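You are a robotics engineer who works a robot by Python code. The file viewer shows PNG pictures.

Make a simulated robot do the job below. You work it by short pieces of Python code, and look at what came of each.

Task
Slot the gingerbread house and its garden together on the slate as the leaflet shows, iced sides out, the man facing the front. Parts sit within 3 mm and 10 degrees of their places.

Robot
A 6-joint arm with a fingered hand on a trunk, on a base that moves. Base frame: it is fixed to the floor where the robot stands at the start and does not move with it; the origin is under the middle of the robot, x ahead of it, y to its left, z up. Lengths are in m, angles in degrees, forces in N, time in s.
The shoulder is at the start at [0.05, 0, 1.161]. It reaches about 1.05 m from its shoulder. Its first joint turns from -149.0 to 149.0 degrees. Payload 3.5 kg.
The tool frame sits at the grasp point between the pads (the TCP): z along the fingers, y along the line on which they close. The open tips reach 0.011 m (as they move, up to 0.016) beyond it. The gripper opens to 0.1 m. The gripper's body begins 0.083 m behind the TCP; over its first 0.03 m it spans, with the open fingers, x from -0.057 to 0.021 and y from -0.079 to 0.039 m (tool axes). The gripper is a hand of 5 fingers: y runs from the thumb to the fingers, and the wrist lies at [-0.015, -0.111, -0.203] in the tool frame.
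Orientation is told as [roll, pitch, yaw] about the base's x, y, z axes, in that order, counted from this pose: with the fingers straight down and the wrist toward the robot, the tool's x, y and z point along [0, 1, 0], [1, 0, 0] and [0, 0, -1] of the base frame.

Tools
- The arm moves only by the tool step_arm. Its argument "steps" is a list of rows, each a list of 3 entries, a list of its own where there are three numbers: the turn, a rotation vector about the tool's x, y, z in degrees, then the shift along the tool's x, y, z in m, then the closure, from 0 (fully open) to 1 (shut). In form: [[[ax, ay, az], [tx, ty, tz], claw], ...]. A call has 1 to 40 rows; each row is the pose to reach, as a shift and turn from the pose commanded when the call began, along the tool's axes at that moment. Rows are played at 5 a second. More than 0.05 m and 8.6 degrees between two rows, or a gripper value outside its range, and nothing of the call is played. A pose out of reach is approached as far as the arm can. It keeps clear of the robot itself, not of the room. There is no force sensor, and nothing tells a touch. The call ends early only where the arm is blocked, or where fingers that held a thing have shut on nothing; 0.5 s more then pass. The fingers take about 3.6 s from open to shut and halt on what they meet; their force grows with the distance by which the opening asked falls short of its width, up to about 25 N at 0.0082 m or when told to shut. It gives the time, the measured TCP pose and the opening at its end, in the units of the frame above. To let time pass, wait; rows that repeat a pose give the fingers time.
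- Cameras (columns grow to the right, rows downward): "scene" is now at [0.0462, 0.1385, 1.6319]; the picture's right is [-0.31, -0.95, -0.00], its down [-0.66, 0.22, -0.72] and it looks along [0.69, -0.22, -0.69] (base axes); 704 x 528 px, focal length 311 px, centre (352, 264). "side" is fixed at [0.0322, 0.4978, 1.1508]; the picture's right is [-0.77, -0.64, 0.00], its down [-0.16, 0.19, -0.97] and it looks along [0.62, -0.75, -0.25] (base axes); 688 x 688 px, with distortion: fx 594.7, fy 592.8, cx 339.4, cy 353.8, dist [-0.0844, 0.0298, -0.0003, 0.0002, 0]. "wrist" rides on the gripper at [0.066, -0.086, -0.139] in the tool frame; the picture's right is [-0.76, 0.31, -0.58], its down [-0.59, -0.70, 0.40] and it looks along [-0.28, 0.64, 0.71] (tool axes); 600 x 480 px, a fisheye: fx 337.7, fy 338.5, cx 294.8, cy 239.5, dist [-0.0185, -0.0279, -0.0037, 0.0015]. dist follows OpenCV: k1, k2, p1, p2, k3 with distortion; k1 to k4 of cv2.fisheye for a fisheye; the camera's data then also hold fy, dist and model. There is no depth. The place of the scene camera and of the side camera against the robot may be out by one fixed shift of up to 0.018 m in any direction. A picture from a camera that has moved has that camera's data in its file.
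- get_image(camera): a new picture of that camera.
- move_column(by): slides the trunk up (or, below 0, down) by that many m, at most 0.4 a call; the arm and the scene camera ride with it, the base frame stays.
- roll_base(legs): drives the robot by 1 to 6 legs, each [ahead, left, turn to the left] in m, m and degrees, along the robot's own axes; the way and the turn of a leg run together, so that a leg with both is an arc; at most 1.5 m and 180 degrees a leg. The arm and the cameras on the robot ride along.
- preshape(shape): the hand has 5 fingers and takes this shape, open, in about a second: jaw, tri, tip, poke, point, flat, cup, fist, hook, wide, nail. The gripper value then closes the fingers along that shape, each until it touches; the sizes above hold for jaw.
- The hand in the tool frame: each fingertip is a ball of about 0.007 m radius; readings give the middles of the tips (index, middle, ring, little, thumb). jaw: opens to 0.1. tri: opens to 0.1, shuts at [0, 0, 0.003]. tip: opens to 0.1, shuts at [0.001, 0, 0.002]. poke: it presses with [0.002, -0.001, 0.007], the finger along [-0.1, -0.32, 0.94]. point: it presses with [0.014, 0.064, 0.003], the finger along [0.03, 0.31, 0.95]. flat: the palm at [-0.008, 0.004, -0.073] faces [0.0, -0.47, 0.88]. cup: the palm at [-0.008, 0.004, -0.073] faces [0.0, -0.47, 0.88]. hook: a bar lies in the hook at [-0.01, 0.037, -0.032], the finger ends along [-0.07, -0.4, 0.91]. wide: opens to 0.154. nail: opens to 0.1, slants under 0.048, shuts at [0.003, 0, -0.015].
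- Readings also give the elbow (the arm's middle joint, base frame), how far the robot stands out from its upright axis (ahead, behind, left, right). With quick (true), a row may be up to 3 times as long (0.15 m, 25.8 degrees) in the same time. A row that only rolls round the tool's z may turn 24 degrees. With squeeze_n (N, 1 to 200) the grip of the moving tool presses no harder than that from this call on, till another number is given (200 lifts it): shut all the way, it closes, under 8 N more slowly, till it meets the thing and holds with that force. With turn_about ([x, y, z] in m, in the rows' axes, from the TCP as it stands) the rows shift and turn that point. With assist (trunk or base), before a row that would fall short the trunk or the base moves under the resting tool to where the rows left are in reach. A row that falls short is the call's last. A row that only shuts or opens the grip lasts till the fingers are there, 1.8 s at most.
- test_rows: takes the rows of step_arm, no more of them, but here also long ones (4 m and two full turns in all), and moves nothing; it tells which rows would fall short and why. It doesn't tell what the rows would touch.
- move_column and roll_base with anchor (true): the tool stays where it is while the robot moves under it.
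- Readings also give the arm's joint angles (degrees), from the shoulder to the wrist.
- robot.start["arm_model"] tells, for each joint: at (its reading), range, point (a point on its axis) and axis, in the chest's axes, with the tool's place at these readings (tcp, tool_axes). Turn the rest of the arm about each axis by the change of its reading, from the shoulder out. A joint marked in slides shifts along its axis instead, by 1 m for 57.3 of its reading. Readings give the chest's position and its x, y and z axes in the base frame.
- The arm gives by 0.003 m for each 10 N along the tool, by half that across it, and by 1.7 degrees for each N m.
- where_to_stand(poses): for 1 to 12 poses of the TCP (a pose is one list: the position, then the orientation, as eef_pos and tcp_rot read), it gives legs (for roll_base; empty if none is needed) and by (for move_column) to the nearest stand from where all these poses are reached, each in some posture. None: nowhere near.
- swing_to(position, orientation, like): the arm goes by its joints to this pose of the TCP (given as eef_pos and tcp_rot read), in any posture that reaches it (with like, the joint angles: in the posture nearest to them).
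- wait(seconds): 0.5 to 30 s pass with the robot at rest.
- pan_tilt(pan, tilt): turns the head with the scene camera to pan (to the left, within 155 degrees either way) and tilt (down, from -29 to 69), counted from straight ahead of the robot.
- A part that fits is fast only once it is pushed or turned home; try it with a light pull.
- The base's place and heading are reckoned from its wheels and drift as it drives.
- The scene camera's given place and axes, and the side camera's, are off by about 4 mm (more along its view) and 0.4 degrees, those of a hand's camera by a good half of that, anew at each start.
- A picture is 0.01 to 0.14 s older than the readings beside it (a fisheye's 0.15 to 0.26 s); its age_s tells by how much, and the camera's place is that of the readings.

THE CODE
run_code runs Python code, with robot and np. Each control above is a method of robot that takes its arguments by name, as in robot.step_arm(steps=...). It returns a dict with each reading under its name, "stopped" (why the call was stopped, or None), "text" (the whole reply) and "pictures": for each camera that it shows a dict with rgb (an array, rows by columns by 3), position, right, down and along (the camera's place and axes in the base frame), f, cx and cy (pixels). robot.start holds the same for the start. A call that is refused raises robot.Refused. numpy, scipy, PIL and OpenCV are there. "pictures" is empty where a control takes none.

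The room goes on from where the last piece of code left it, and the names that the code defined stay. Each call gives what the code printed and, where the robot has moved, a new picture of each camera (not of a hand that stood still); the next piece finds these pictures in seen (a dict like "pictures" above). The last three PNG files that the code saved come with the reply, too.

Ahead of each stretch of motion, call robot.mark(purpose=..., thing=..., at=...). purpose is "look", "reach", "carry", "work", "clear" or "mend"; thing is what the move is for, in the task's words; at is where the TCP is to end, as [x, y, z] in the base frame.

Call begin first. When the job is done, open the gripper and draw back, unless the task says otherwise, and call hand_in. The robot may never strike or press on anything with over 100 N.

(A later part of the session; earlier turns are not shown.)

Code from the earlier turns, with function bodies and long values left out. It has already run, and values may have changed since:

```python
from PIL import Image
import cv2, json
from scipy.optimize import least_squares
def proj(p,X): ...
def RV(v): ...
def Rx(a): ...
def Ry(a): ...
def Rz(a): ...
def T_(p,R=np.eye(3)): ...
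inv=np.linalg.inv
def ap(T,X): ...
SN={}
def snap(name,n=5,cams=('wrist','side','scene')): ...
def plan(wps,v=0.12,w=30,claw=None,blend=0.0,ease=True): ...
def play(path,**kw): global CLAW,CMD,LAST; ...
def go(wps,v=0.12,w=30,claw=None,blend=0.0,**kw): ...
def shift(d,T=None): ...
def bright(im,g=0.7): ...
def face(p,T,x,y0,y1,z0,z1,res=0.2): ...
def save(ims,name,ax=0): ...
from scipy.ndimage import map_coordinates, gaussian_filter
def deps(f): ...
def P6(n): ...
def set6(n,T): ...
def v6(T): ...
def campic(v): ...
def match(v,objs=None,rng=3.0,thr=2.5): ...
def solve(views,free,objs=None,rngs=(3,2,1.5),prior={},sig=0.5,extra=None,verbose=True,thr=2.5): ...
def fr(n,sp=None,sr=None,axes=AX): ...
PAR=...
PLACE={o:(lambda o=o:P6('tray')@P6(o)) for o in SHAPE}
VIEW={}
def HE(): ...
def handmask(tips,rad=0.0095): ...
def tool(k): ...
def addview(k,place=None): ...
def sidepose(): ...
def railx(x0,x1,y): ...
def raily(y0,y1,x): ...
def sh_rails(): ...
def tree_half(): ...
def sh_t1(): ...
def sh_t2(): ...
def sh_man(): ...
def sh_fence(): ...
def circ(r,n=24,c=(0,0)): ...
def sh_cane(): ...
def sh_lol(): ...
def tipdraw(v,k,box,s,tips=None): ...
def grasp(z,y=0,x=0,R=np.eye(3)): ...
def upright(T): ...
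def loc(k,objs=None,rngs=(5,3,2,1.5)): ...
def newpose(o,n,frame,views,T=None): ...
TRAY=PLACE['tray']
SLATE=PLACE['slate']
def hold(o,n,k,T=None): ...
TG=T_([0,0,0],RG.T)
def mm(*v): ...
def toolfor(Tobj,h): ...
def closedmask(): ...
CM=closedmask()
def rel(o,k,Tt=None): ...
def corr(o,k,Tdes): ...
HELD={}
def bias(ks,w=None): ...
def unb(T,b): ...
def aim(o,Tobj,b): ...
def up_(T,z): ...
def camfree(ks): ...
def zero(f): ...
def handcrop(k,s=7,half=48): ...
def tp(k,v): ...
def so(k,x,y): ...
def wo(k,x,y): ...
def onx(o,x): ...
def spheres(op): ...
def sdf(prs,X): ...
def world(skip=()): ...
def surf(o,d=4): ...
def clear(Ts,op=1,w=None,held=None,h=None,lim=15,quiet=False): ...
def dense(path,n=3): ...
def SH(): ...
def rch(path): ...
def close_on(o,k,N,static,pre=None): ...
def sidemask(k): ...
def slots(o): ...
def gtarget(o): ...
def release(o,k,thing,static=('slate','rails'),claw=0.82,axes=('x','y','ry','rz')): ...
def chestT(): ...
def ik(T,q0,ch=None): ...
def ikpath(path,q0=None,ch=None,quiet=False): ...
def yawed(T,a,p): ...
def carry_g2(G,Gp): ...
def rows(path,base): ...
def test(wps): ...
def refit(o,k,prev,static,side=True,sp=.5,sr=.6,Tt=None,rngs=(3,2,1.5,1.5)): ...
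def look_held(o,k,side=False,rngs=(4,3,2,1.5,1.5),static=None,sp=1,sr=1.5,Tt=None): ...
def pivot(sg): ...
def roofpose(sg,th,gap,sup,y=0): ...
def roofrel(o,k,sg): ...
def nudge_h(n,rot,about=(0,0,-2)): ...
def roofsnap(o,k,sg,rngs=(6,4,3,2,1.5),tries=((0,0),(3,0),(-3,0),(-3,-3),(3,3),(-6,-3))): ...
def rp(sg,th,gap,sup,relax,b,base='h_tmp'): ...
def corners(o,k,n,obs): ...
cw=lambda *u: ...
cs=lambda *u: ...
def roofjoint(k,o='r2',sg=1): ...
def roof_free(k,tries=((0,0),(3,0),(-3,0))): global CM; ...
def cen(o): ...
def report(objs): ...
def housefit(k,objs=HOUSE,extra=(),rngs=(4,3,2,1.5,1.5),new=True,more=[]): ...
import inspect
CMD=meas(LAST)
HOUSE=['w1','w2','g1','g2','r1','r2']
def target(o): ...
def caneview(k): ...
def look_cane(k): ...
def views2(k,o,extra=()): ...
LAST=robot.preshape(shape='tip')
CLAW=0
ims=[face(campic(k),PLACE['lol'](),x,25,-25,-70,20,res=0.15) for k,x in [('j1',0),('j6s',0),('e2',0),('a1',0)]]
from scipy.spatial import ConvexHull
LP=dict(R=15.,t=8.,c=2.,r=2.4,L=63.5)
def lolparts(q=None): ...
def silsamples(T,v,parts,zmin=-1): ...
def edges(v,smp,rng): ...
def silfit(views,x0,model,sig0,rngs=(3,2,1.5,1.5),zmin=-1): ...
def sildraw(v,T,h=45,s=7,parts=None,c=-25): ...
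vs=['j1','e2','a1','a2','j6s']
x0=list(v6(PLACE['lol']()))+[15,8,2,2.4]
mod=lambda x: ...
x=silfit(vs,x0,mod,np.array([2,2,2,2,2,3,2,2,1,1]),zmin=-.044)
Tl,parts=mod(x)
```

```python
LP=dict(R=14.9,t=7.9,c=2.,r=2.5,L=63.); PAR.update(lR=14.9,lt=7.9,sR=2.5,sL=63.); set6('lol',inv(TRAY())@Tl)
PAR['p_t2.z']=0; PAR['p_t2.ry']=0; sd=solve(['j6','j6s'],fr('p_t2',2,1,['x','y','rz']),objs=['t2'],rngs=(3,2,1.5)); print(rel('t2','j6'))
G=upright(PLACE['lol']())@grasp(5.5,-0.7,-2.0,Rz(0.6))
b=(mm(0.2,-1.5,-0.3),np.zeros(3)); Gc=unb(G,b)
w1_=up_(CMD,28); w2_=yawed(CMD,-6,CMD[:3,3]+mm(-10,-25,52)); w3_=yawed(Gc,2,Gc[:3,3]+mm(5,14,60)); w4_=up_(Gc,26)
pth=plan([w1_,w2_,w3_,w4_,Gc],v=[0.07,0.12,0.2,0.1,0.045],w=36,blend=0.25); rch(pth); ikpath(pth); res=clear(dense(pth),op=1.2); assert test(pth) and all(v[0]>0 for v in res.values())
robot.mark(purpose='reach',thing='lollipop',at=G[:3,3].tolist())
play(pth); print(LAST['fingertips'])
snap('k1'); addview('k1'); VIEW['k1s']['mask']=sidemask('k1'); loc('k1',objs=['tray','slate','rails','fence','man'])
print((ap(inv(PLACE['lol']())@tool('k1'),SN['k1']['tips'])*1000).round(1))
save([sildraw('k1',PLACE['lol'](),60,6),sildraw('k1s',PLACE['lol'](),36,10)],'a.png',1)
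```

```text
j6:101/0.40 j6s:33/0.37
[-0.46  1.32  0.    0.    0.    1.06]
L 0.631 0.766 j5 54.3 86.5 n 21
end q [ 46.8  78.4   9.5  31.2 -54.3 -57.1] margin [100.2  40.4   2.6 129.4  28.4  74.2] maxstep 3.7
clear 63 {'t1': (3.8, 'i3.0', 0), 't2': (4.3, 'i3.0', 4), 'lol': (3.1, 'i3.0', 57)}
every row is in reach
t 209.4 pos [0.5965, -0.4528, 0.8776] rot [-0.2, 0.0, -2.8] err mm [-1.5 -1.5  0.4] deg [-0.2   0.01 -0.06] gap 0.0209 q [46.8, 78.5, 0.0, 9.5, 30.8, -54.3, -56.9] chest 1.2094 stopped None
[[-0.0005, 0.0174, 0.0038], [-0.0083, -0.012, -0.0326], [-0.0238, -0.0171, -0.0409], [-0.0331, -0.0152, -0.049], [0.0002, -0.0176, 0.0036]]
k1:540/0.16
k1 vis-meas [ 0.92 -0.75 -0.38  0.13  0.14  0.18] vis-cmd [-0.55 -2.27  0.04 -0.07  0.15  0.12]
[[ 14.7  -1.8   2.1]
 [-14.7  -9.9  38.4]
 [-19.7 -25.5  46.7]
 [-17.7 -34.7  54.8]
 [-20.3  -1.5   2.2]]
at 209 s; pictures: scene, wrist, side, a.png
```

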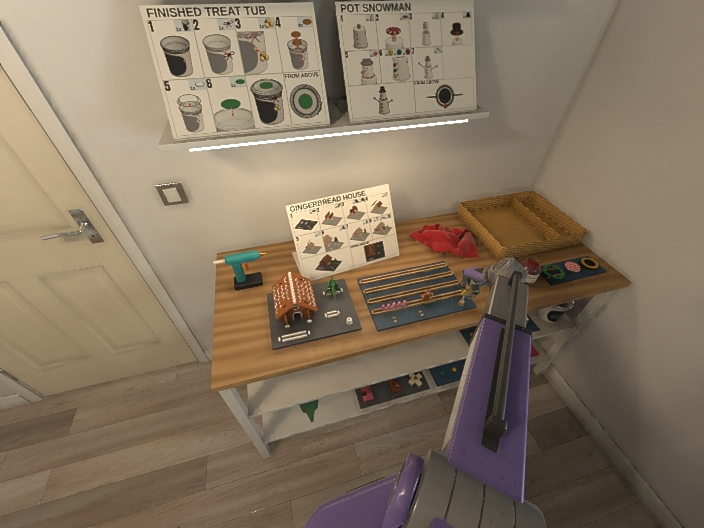

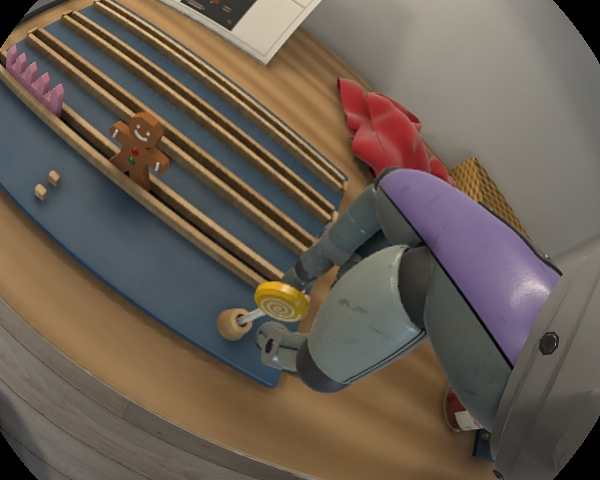

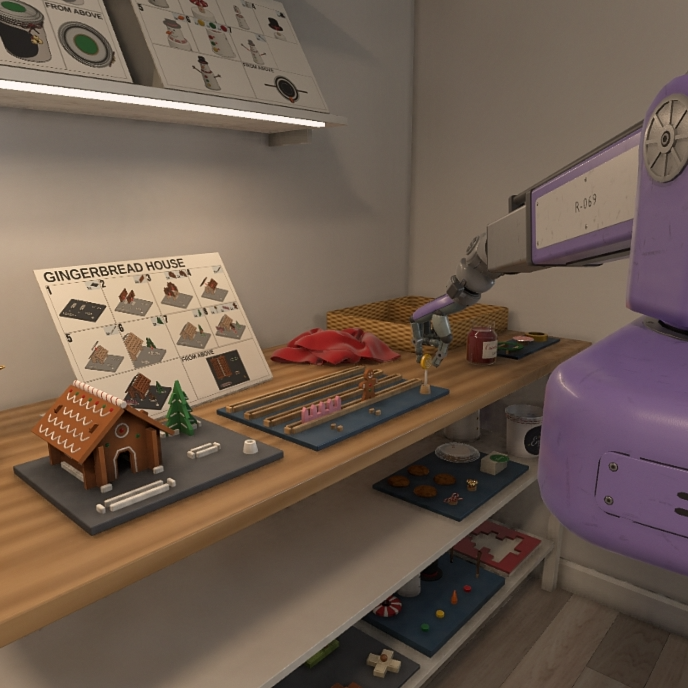

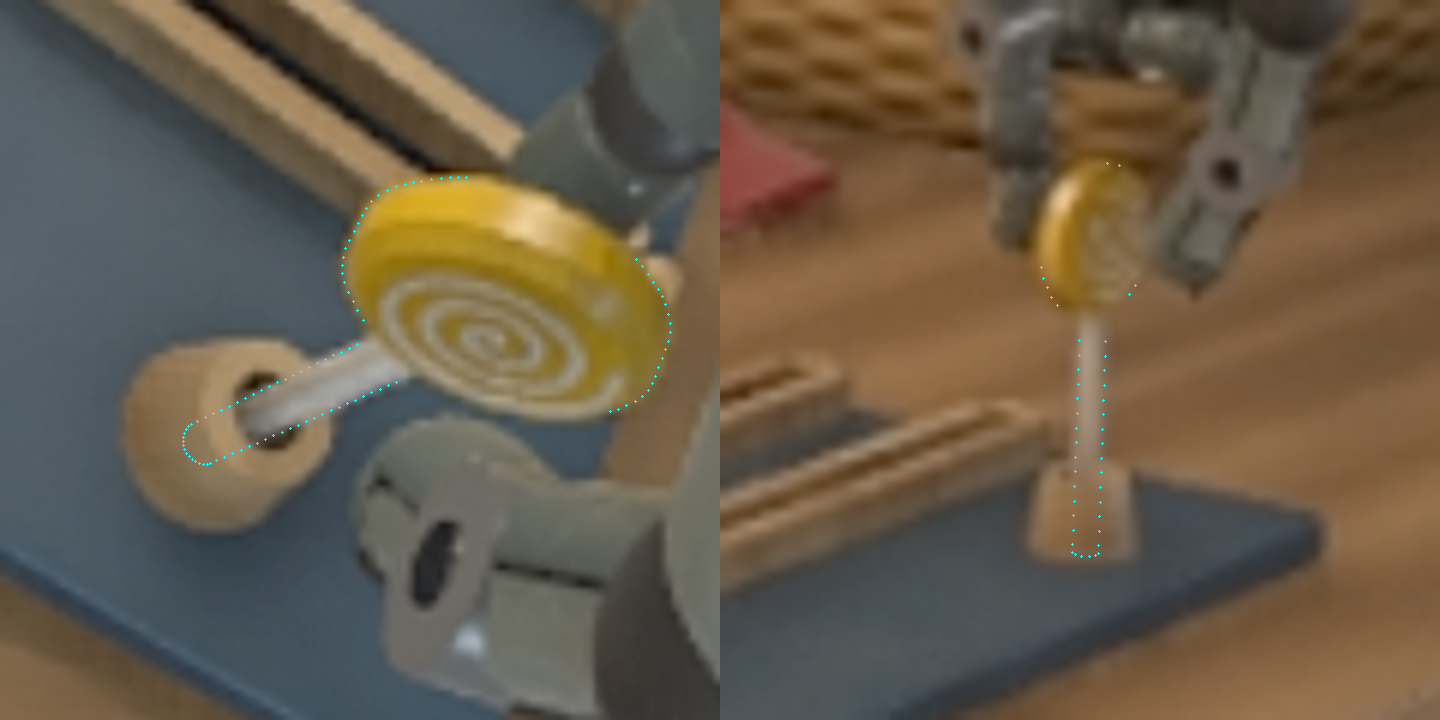

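```python
T=shift(mm(0.8,0.8,0)); play([(T,CLAW),(T,1.0)],squeeze_n=6); print(LAST['fingertips'])
def look_lol(k,static,T0=None,zmin=-1,sig=(1,1,1,2,3,3),rngs=(4,3,2,1.5,1.5),held=True):
    snap(k); addview(k); VIEW[k+'s']['mask']=sidemask(k); n='h_'+k
    if held: VIEW[k]['mask']=CM
    loc(k,objs=static)
    if T0 is None: T0=tool(k)@TG@P6(HELD['lol'])
    mod=lambda x:(T0@T_(np.array(x[:3])/1000,RV(np.array(x[3:]))),lolparts())
    x=silfit([k,k+'s'],np.zeros(6),mod,np.array(sig,float),rngs=rngs,zmin=zmin); T=mod(x)[0]
    if held: hold('lol',n,k,T); HELD['lol']=n; print('in hand',v6(P6(n)))
    R_=inv(target('lol'))@T; print('rel',v6(R_),'stick end',(ap(R_,mm(0,0,-LP['L']))*1000+[0,0,63]).round(2))
    save([sildraw(k,T,60,6),sildraw(k+'s',T,45,8,c=-35)],'a.png',1); return T
Tl2=look_lol('k2',['tray','slate','fence','man'],PLACE['lol'](),zmin=-.044,sig=(1,1,.3,2,2,3))
```

```text
t 212.1 pos [0.5972, -0.452, 0.8758] rot [-0.2, 0.0, -2.8] err mm [-1.6 -1.5 -1.4] deg [-0.2   0.01 -0.06] gap 0.0086 q [46.7, 78.5, 0.0, 9.5, 30.7, -54.2, -56.9] chest 1.2094 stopped None
[[0.0009, 0.013, 0.0031], [-0.0093, -0.0118, -0.0369], [-0.0245, -0.0181, -0.0481], [-0.032, -0.017, -0.0583], [0.0007, -0.0063, 0.0014]]
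k2:552/0.16
k2 vis-meas [1.53 0.23 0.63 0.09 0.14 0.14] vis-cmd [-0.03 -1.29 -0.75 -0.11  0.15  0.08]
{'k2': (40, 0.15), 'k2s': (25, 0.26)}
[ 1.22  0.26 -0.01  0.79  0.9  -0.82] [0.35 0.12 0.25 0.58 0.94 1.79]
in hand [ 2.73 -0.1  -5.06  0.88  1.11 -1.5 ]
rel [ -28.41 -412.41   -2.25    0.76    1.25   -1.43] stick end [ -29.76 -411.54   -2.23]
at 212 s; pictures: scene, wrist, side, a.png
```

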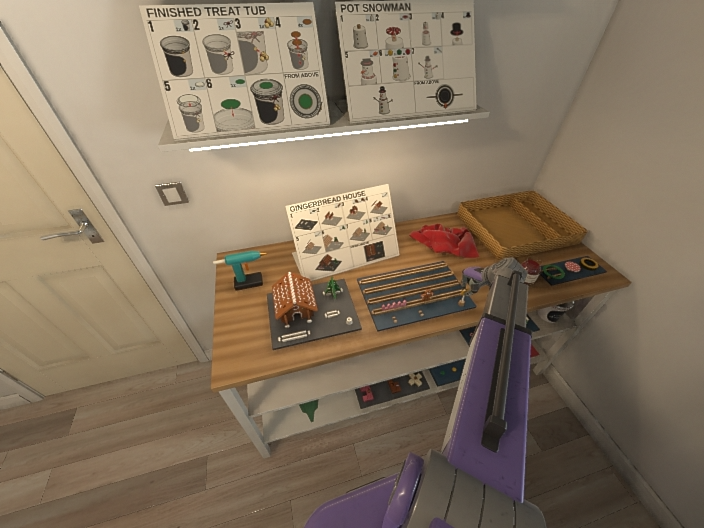

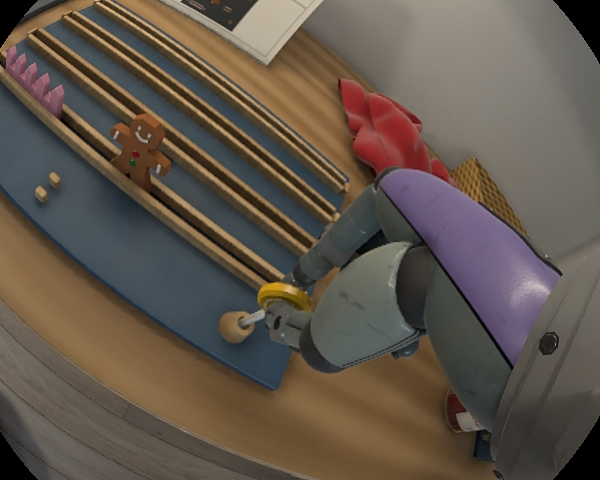

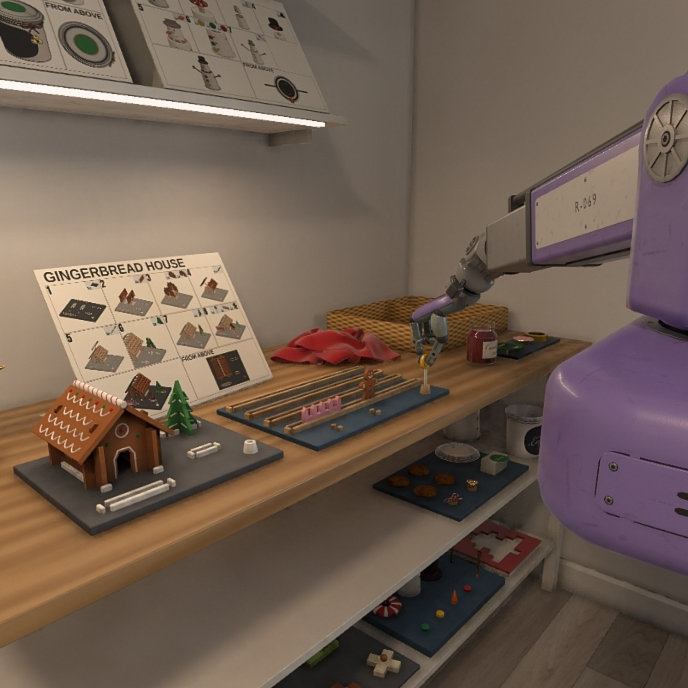

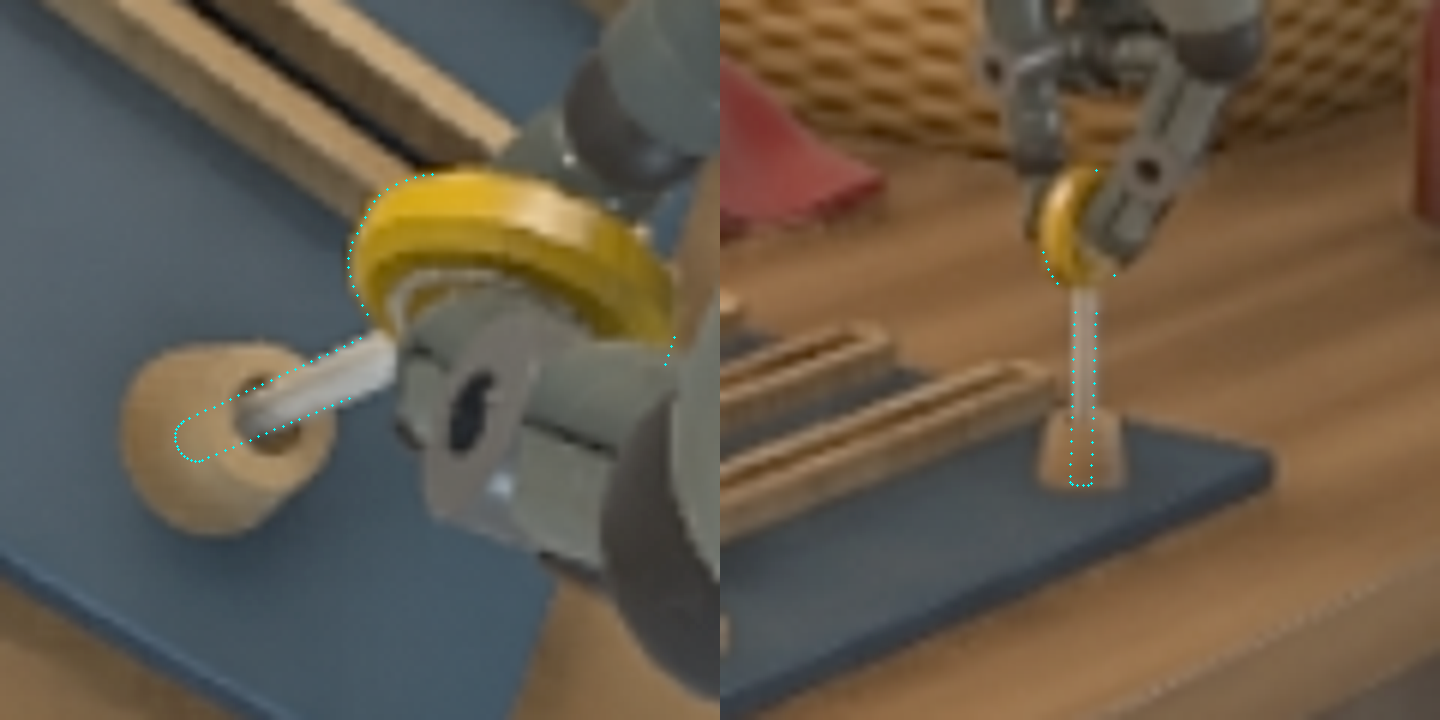

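```python
m=np.zeros((480,600),np.uint8)
cv2.fillPoly(m,[np.array([(372,176),(390,164),(430,170),(485,197),(565,262),(600,248),(600,480),(486,480),(486,436),(445,402),(428,356),(412,358),(404,351),(348,377),(330,383),(311,377),(299,361),(269,351),(262,330),(262,315),(268,307),(280,301),(292,308),(311,311),(316,295),(330,268),(345,225)],np.int32)],1)
CMH=cv2.dilate(m,np.ones((3,3),np.uint8))
def look_lol(k,static,T0=None,zmin=-1,sig=(1,1,1,2,3,3),rngs=(4,3,2,1.5,1.5),held=True):
    snap(k); addview(k); VIEW[k+'s']['mask']=sidemask(k); n='h_'+k
    if held: VIEW[k]['mask']=CM; set6(n,P6(HELD['lol'])); hold('lol',n,k)
    loc(k,objs=static)
    if held: VIEW[k]['mask']=CMH
    if T0 is None: T0=tool(k)@TG@P6(HELD['lol'])
    mod=lambda x:(T0@T_(np.array(x[:3])/1000,RV(np.array(x[3:]))),lolparts())
    x=silfit([k,k+'s'],np.zeros(6),mod,np.array(sig,float),rngs=rngs,zmin=zmin); T=mod(x)[0]
    if held: hold('lol',n,k,T); HELD['lol']=n; print('in hand',v6(P6(n))); VIEW[k]['mask']=CM
    R_=inv(target('lol'))@T; print('rel',v6(R_),'stick end',(ap(R_,mm(0,0,-LP['L']))*1000+[0,0,63]).round(2))
    ims=[]
    for v,h,s,c in((k,60,6,-25),(k+'s',45,8,-45)):
        im=sildraw(v,T,h,s,c=c); p=campic(v); u0=proj(p,ap(T,mm(0,0,c)))[0].astype(int)-h
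        for R in(4.2,8):
            for u in proj(p,ap(SLATE(),np.array([[a,b_,16] for a,b_ in circ(R,24,(PAR['lx'],PAR['ly']))])/1000)): cv2.circle(im,tuple(int(round(q)) for q in (u-u0+.5)*s-.5),1,(255,0,0),-1)
        ims.append(im)
    save(ims,'a.png',1); return T
Tt=target('lol'); b=(mm(-1.0,-0.5,-0.3),np.zeros(3)); set6('h_tmp',T_(P6('h_k2')[:3,3],Ry(-0.8))); E=unb(toolfor(Tt,'h_tmp'),b)
pth=plan([up_(CMD,24),shift(mm(2,20,56)),shift(mm(-3,-20,54),E),up_(E,36),up_(E,22)],v=[0.04,0.12,0.2,0.09,0.04],w=36,blend=0.22); rch(pth); ikpath(pth); res=clear(dense(pth)[9:],op=0,held='lol'); assert test(pth) and all(v[0]>3 for v in res.values())
print([((p[0][:3,3]-CMD[:3,3])*1000).round(1).tolist() for p in pth[:6]])
robot.mark(purpose='carry',thing='lollipop',at=E[:3,3].tolist())
play(pth); print(LAST['fingertips'])
ST=['slate','rails','t1','t2','tray']+HOUSE
Tl3=look_lol('k3',ST,rngs=(6,4,3,2,1.5,1.5))
```

```text
L 0.495 0.644 j5 41.9 56.8 n 19
end q [  5.9  78.    1.2   2.8 -41.8  -4.6] margin [100.4  40.    0.8 133.1  58.1 115.3] maxstep 5.9
clear 48 {}
every row is in reach
[[0.0, 0.0, 3.8], [0.0, 0.0, 11.4], [0.1, 1.0, 20.0], [0.6, 6.3, 32.8], [2.2, 21.1, 46.5], [5.4, 48.1, 54.6]]
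t 216.8 pos [0.6462, -0.042, 0.9018] rot [0.1, 0.5, -2.9] err mm [-1.6 -1.3  0.8] deg [ 0.09 -0.3  -0.17] gap 0.0081 q [6.1, 78.1, 0.0, 1.0, 3.1, -41.7, -4.9] chest 1.2091 stopped None
[[0.0009, 0.013, 0.0031], [-0.0079, -0.0153, -0.0479], [-0.0225, -0.0184, -0.055], [-0.0318, -0.0166, -0.0634], [0.0007, -0.0063, 0.0014]]
k3:1301/0.26
k3 vis-meas [ 0.8   0.42 -0.91  0.14  0.09  0.16] vis-cmd [-0.8  -0.89 -0.12  0.22 -0.22 -0.01]
{'k3': (117, 0.15), 'k3s': (52, 0.09)}
[ 1.23 -0.27 -0.68  1.94  3.31  0.62] [0.26 0.15 0.34 0.11 0.14 0.64]
in hand [ 3.93 -0.39 -5.77  2.86  4.4  -0.77]
rel [ 1.43 -0.64 21.47  3.09  5.   -0.76] stick end [-4.    2.82 21.8 ]
at 217 s; pictures: scene, wrist, side, a.png
```

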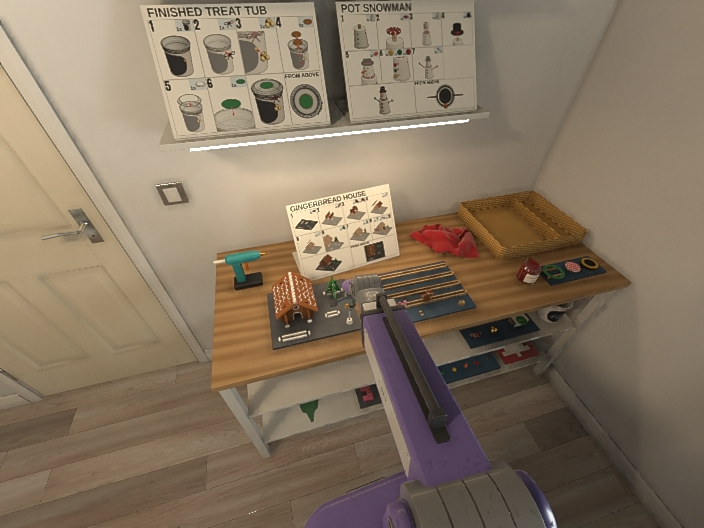

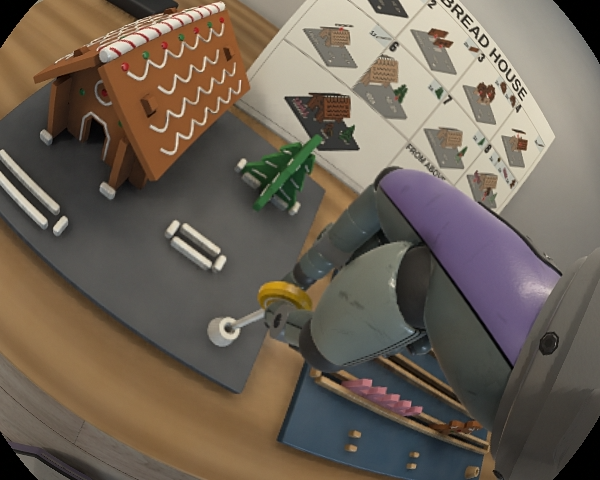

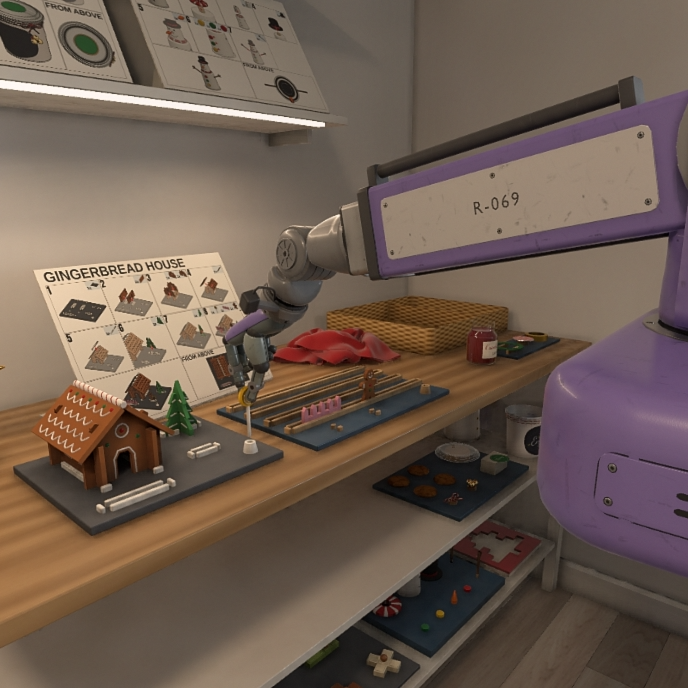

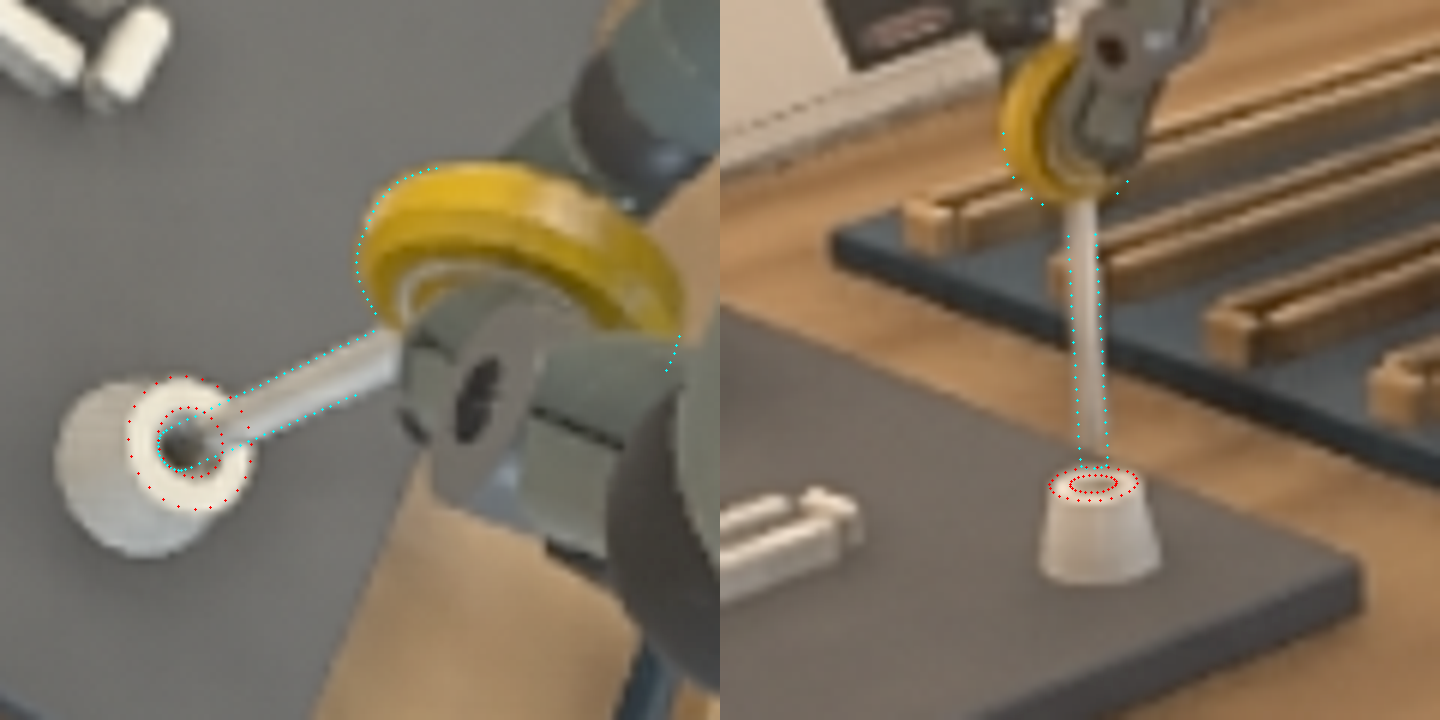

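```python
def zoomv(v,X,h,s,g=.9):
    p=campic(v); u0=proj(p,X)[0].astype(int)-h; a=np.asarray(p.get('rgbf',p['rgb']),np.float32)[u0[1]:u0[1]+2*h,u0[0]:u0[0]+2*h]
    print(v,u0); return np.clip(cv2.resize(a,None,fx=s,fy=s,interpolation=cv2.INTER_CUBIC),0,255).astype(np.uint8)
X=ap(SLATE(),mm(PAR['lx'],PAR['ly'],24))
save([zoomv('k3',X,22,15),bright(zoomv('k3s',X,22,15),.8)],'a.png',1)
T0=tool('k3')@TG@P6('h_k2'); VIEW['k3']['mask']=CMH
mod=lambda x:(T0@T_(np.array(x[:3])/1000,RV(np.array(x[3:]))),lolparts())
for rn in [(3,2,1.5,1.5),(5,3,2,1.5)]:
    x=silfit(['k3','k3s'],np.zeros(6),mod,np.array([.7,.7,.5,2,3,3]),rngs=rn,zmin=-.052); T=mod(x)[0]; R_=inv(target('lol'))@T; print(v6(R_),ap(R_,mm(0,0,-60))*1000+[0,0,63])
save([sildraw('k3',T,40,9,lolparts({**LP,'L':60})),sildraw('k3s',T,36,10,lolparts({**LP,'L':60}),c=-35)],'b.png',1)
```

```text
k3 [212 303]
k3s [226 413]
{'k3': (81, 0.12), 'k3s': (36, 0.1)}
[ 1.13  0.13  0.02 -0.78  0.12  2.52] [0.27 0.15 0.36 0.54 0.59 0.71]
[ 1.36 -0.26 22.18  0.4   1.8   1.02] [-0.528   0.1273 25.2128]
{'k3': (81, 0.13), 'k3s': (36, 0.11)}
[ 1.13  0.12  0.02 -0.79  0.09  2.49] [0.27 0.15 0.36 0.55 0.59 0.72]
[ 1.37 -0.27 22.18  0.39  1.77  0.98] [-0.4932  0.1043 25.2097]
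at 217 s; pictures: a.png, b.png
```

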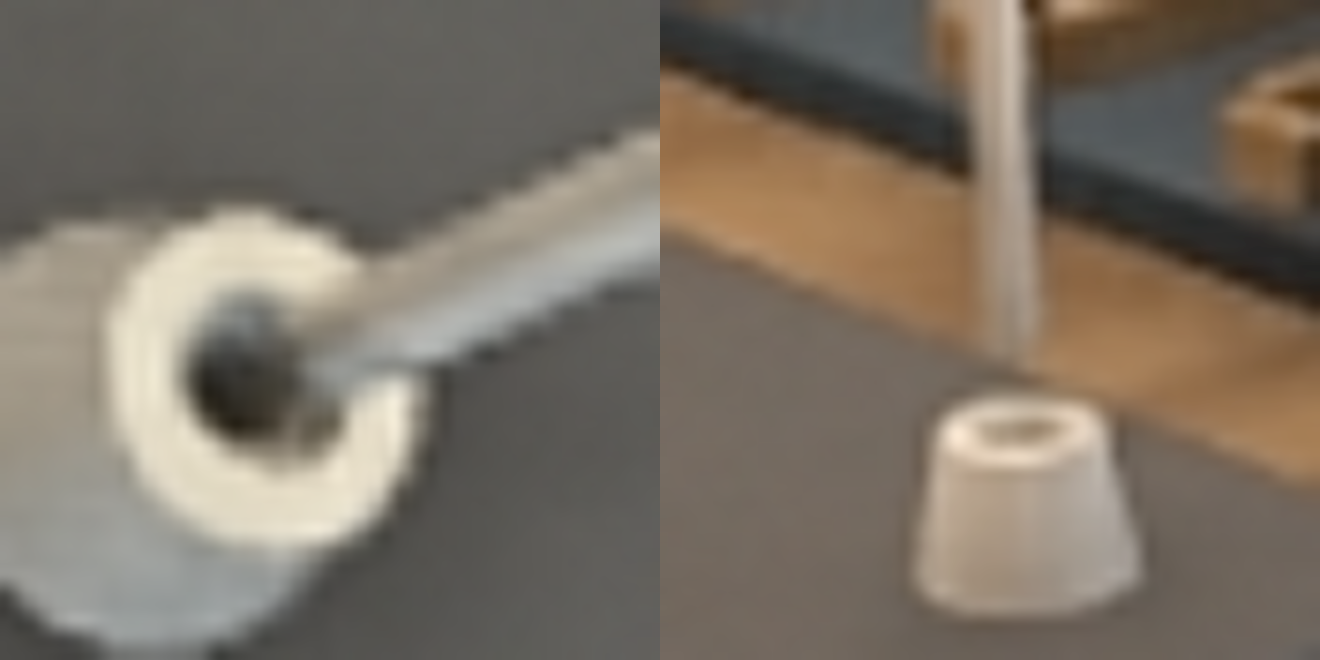

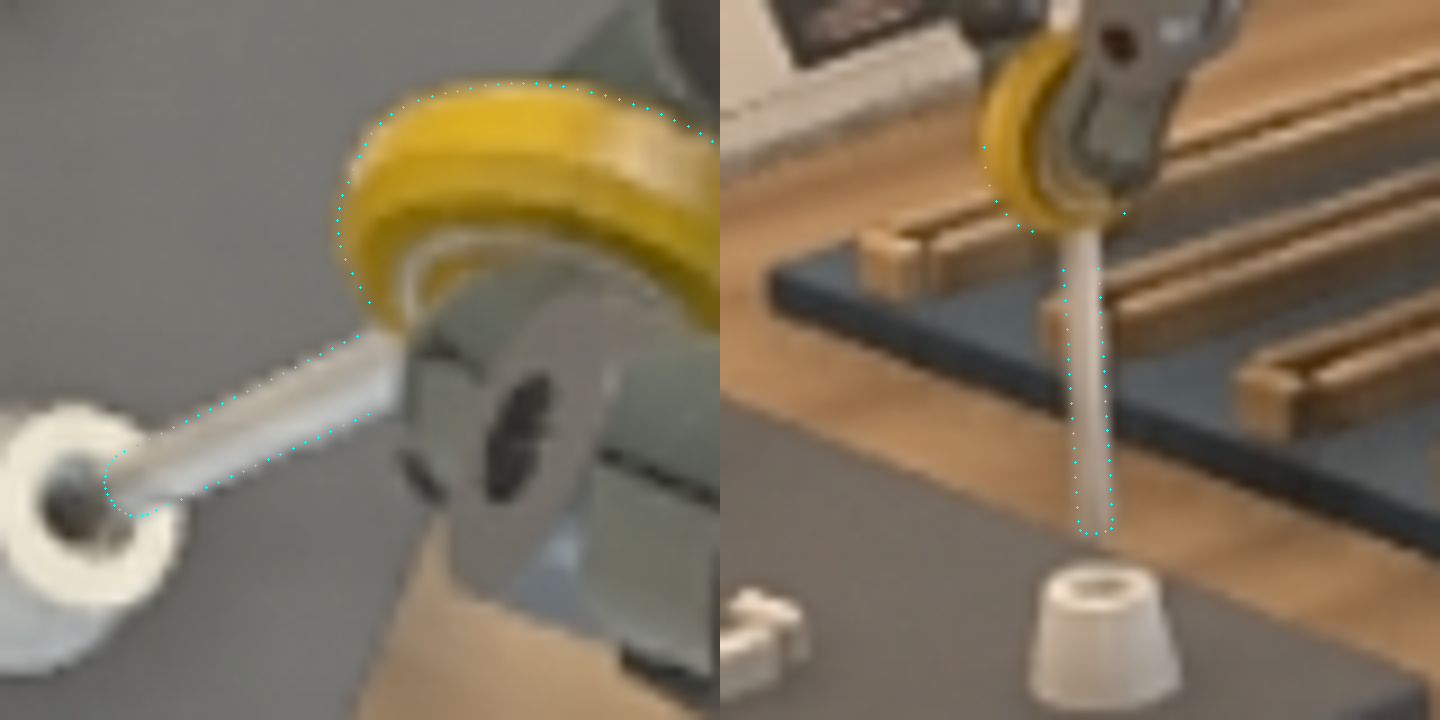

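```python
hold('lol','h_k3','k3',T); VIEW['k3']['mask']=CM; LP['L']=60.; print(v6(P6('h_k3')))
b=bias(['k3']); E=aim('lol',Tt,b)
pth=plan([up_(E,17),up_(E,0.6)],v=[0.012,0.013],w=8,blend=0.1); rch(pth); assert test(pth)
play(pth); print(LAST['fingertips'])
Tl4=look_lol('k4',ST,zmin=-.04,sig=(.7,.7,1.5,2,2,2),rngs=(4,3,2,1.5))
```

```text
[ 3.86 -0.02 -5.06  0.14  1.18  0.99]
L 0.494 0.499 j5 37.0 41.3 n 10
every row is in reach
t 219.1 pos [0.6447, -0.0422, 0.8795] rot [-0.4, -1.0, -3.6] err mm [-1.6 -1.9  0.2] deg [-0.04 -0.02  0.1 ] gap 0.0081 q [5.9, 75.1, 0.0, 0.9, 1.9, -37.1, -3.5] chest 1.2091 stopped None
[[0.0009, 0.013, 0.0031], [-0.0079, -0.0153, -0.0479], [-0.0225, -0.0184, -0.055], [-0.0318, -0.0166, -0.0634], [0.0007, -0.0063, 0.0014]]
k4:1277/0.27
k4 vis-meas [ 1.09  0.42  0.65  0.16 -0.08  0.2 ] vis-cmd [-0.51 -1.53  0.84  0.12 -0.09  0.29]
{'k4': (66, 0.14), 'k4s': (26, 0.18)}
[ 0.19 -0.05 -0.3  -0.41  0.07  0.15] [0.31 0.18 0.43 0.62 0.61 0.71]
in hand [ 4.05 -0.06 -5.36 -0.26  1.26  1.14]
rel [ 0.51 -0.67  1.25 -0.52  0.19  0.45] stick end [ 0.31 -1.21  4.25]
at 219 s; pictures: scene, wrist, side, a.png
```

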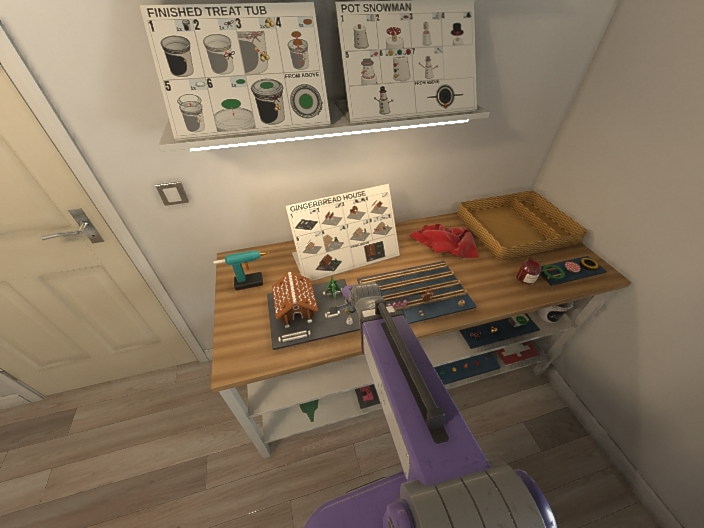

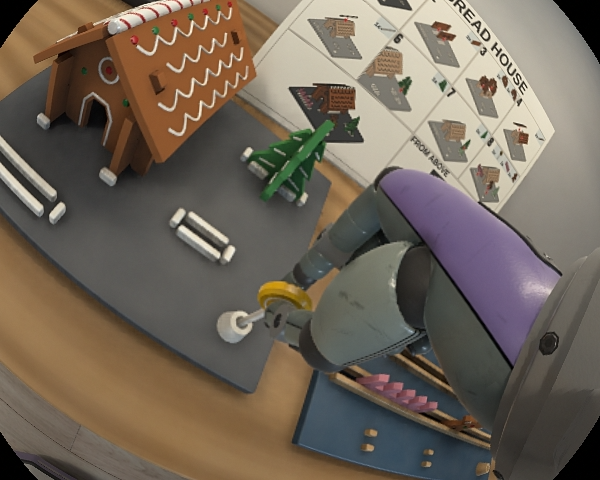

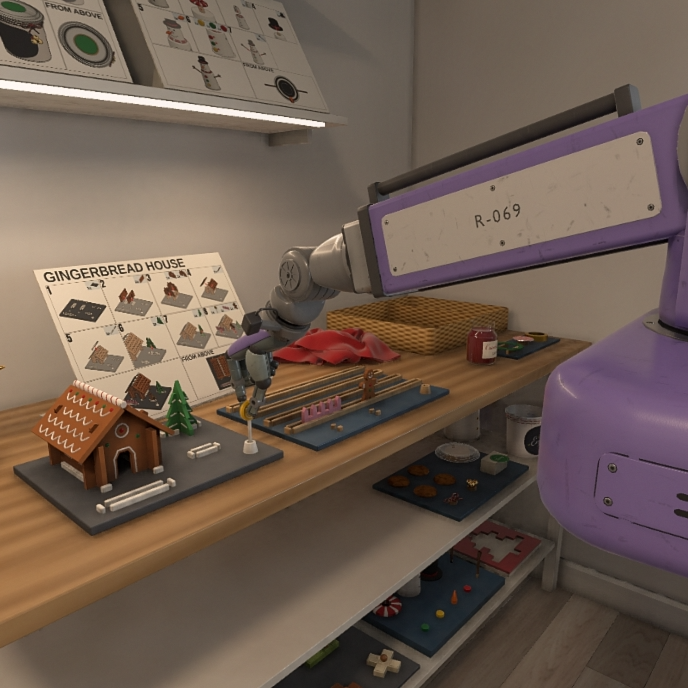

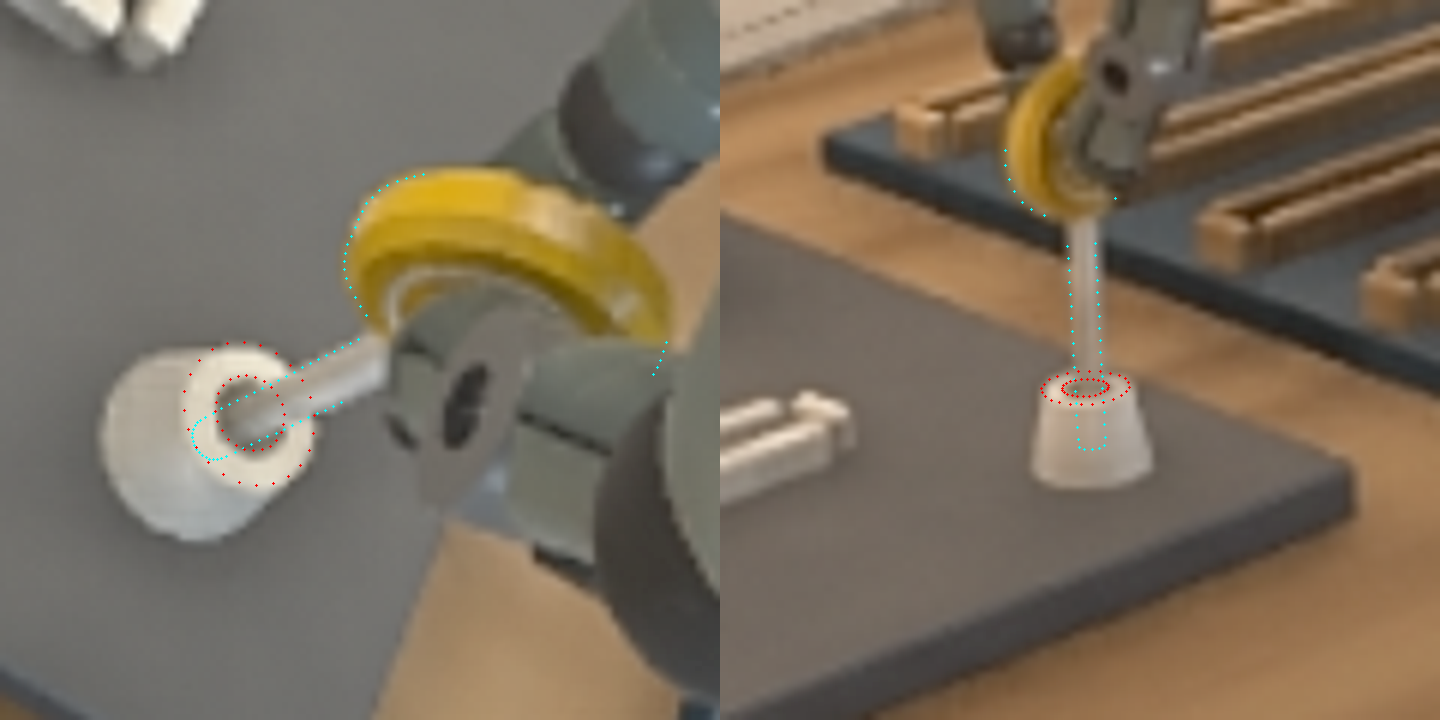

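```python
P_=shift(mm(-0.3,0.5,-3.5))
robot.mark(purpose='work',thing='lollipop',at=P_[:3,3].tolist())
go([P_],v=0.008); print(LAST['fingertips'])
Tl5=look_lol('k5',ST,zmin=-.04,sig=(1,1,2.5,2,2,2),rngs=(5,3,2,1.5))
print(v6(inv(tool('k4'))@tool('k5')))
X=ap(SLATE(),mm(PAR['lx'],PAR['ly'],45))
save([np.concatenate([zoomv('k4',X,50,6),zoomv('k5',X,50,6)],1),bright(np.concatenate([zoomv('k4s',X,37,8),zoomv('k5s',X,37,8)],1),.8)],'b.png')
```

```text
t 220.0 pos [0.6453, -0.0423, 0.8781] rot [-0.4, -1.1, -3.6] err mm [-0.7 -2.5  2.3] deg [-0.05 -0.12  0.1 ] gap 0.0077 q [5.8, 74.8, 0.0, 1.0, 1.9, -36.7, -3.5] chest 1.2092 stopped None
[[0.0009, 0.013, 0.0031], [-0.0079, -0.0153, -0.0479], [-0.0225, -0.0184, -0.055], [-0.0318, -0.0166, -0.0634], [0.0002, -0.006, 0.0038]]
k5:1276/0.27
k5 vis-meas [-0.43  0.79 -0.94  0.21 -0.01  0.21] vis-cmd [-1.13 -1.76  1.35  0.16 -0.13  0.31]
{'k5': (66, 0.19), 'k5s': (25, 0.09)}
[-0.08 -0.13  0.62 -0.62 -1.43  0.86] [0.32 0.19 0.44 0.66 0.64 0.71]
in hand [ 3.98 -0.19 -4.74 -0.87 -0.17  2.01]
rel [-0.49 -0.56 -1.11 -1.1  -1.26  1.35] stick end [ 0.85 -1.68  1.91]
[ 0.23 -0.99  2.97 -0.03  0.05 -0.01]
k4 [214 260]
k5 [217 258]
k4s [211 385]
k5s [211 385]
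at 220 s; pictures: scene, wrist, side, a.png, b.png
```

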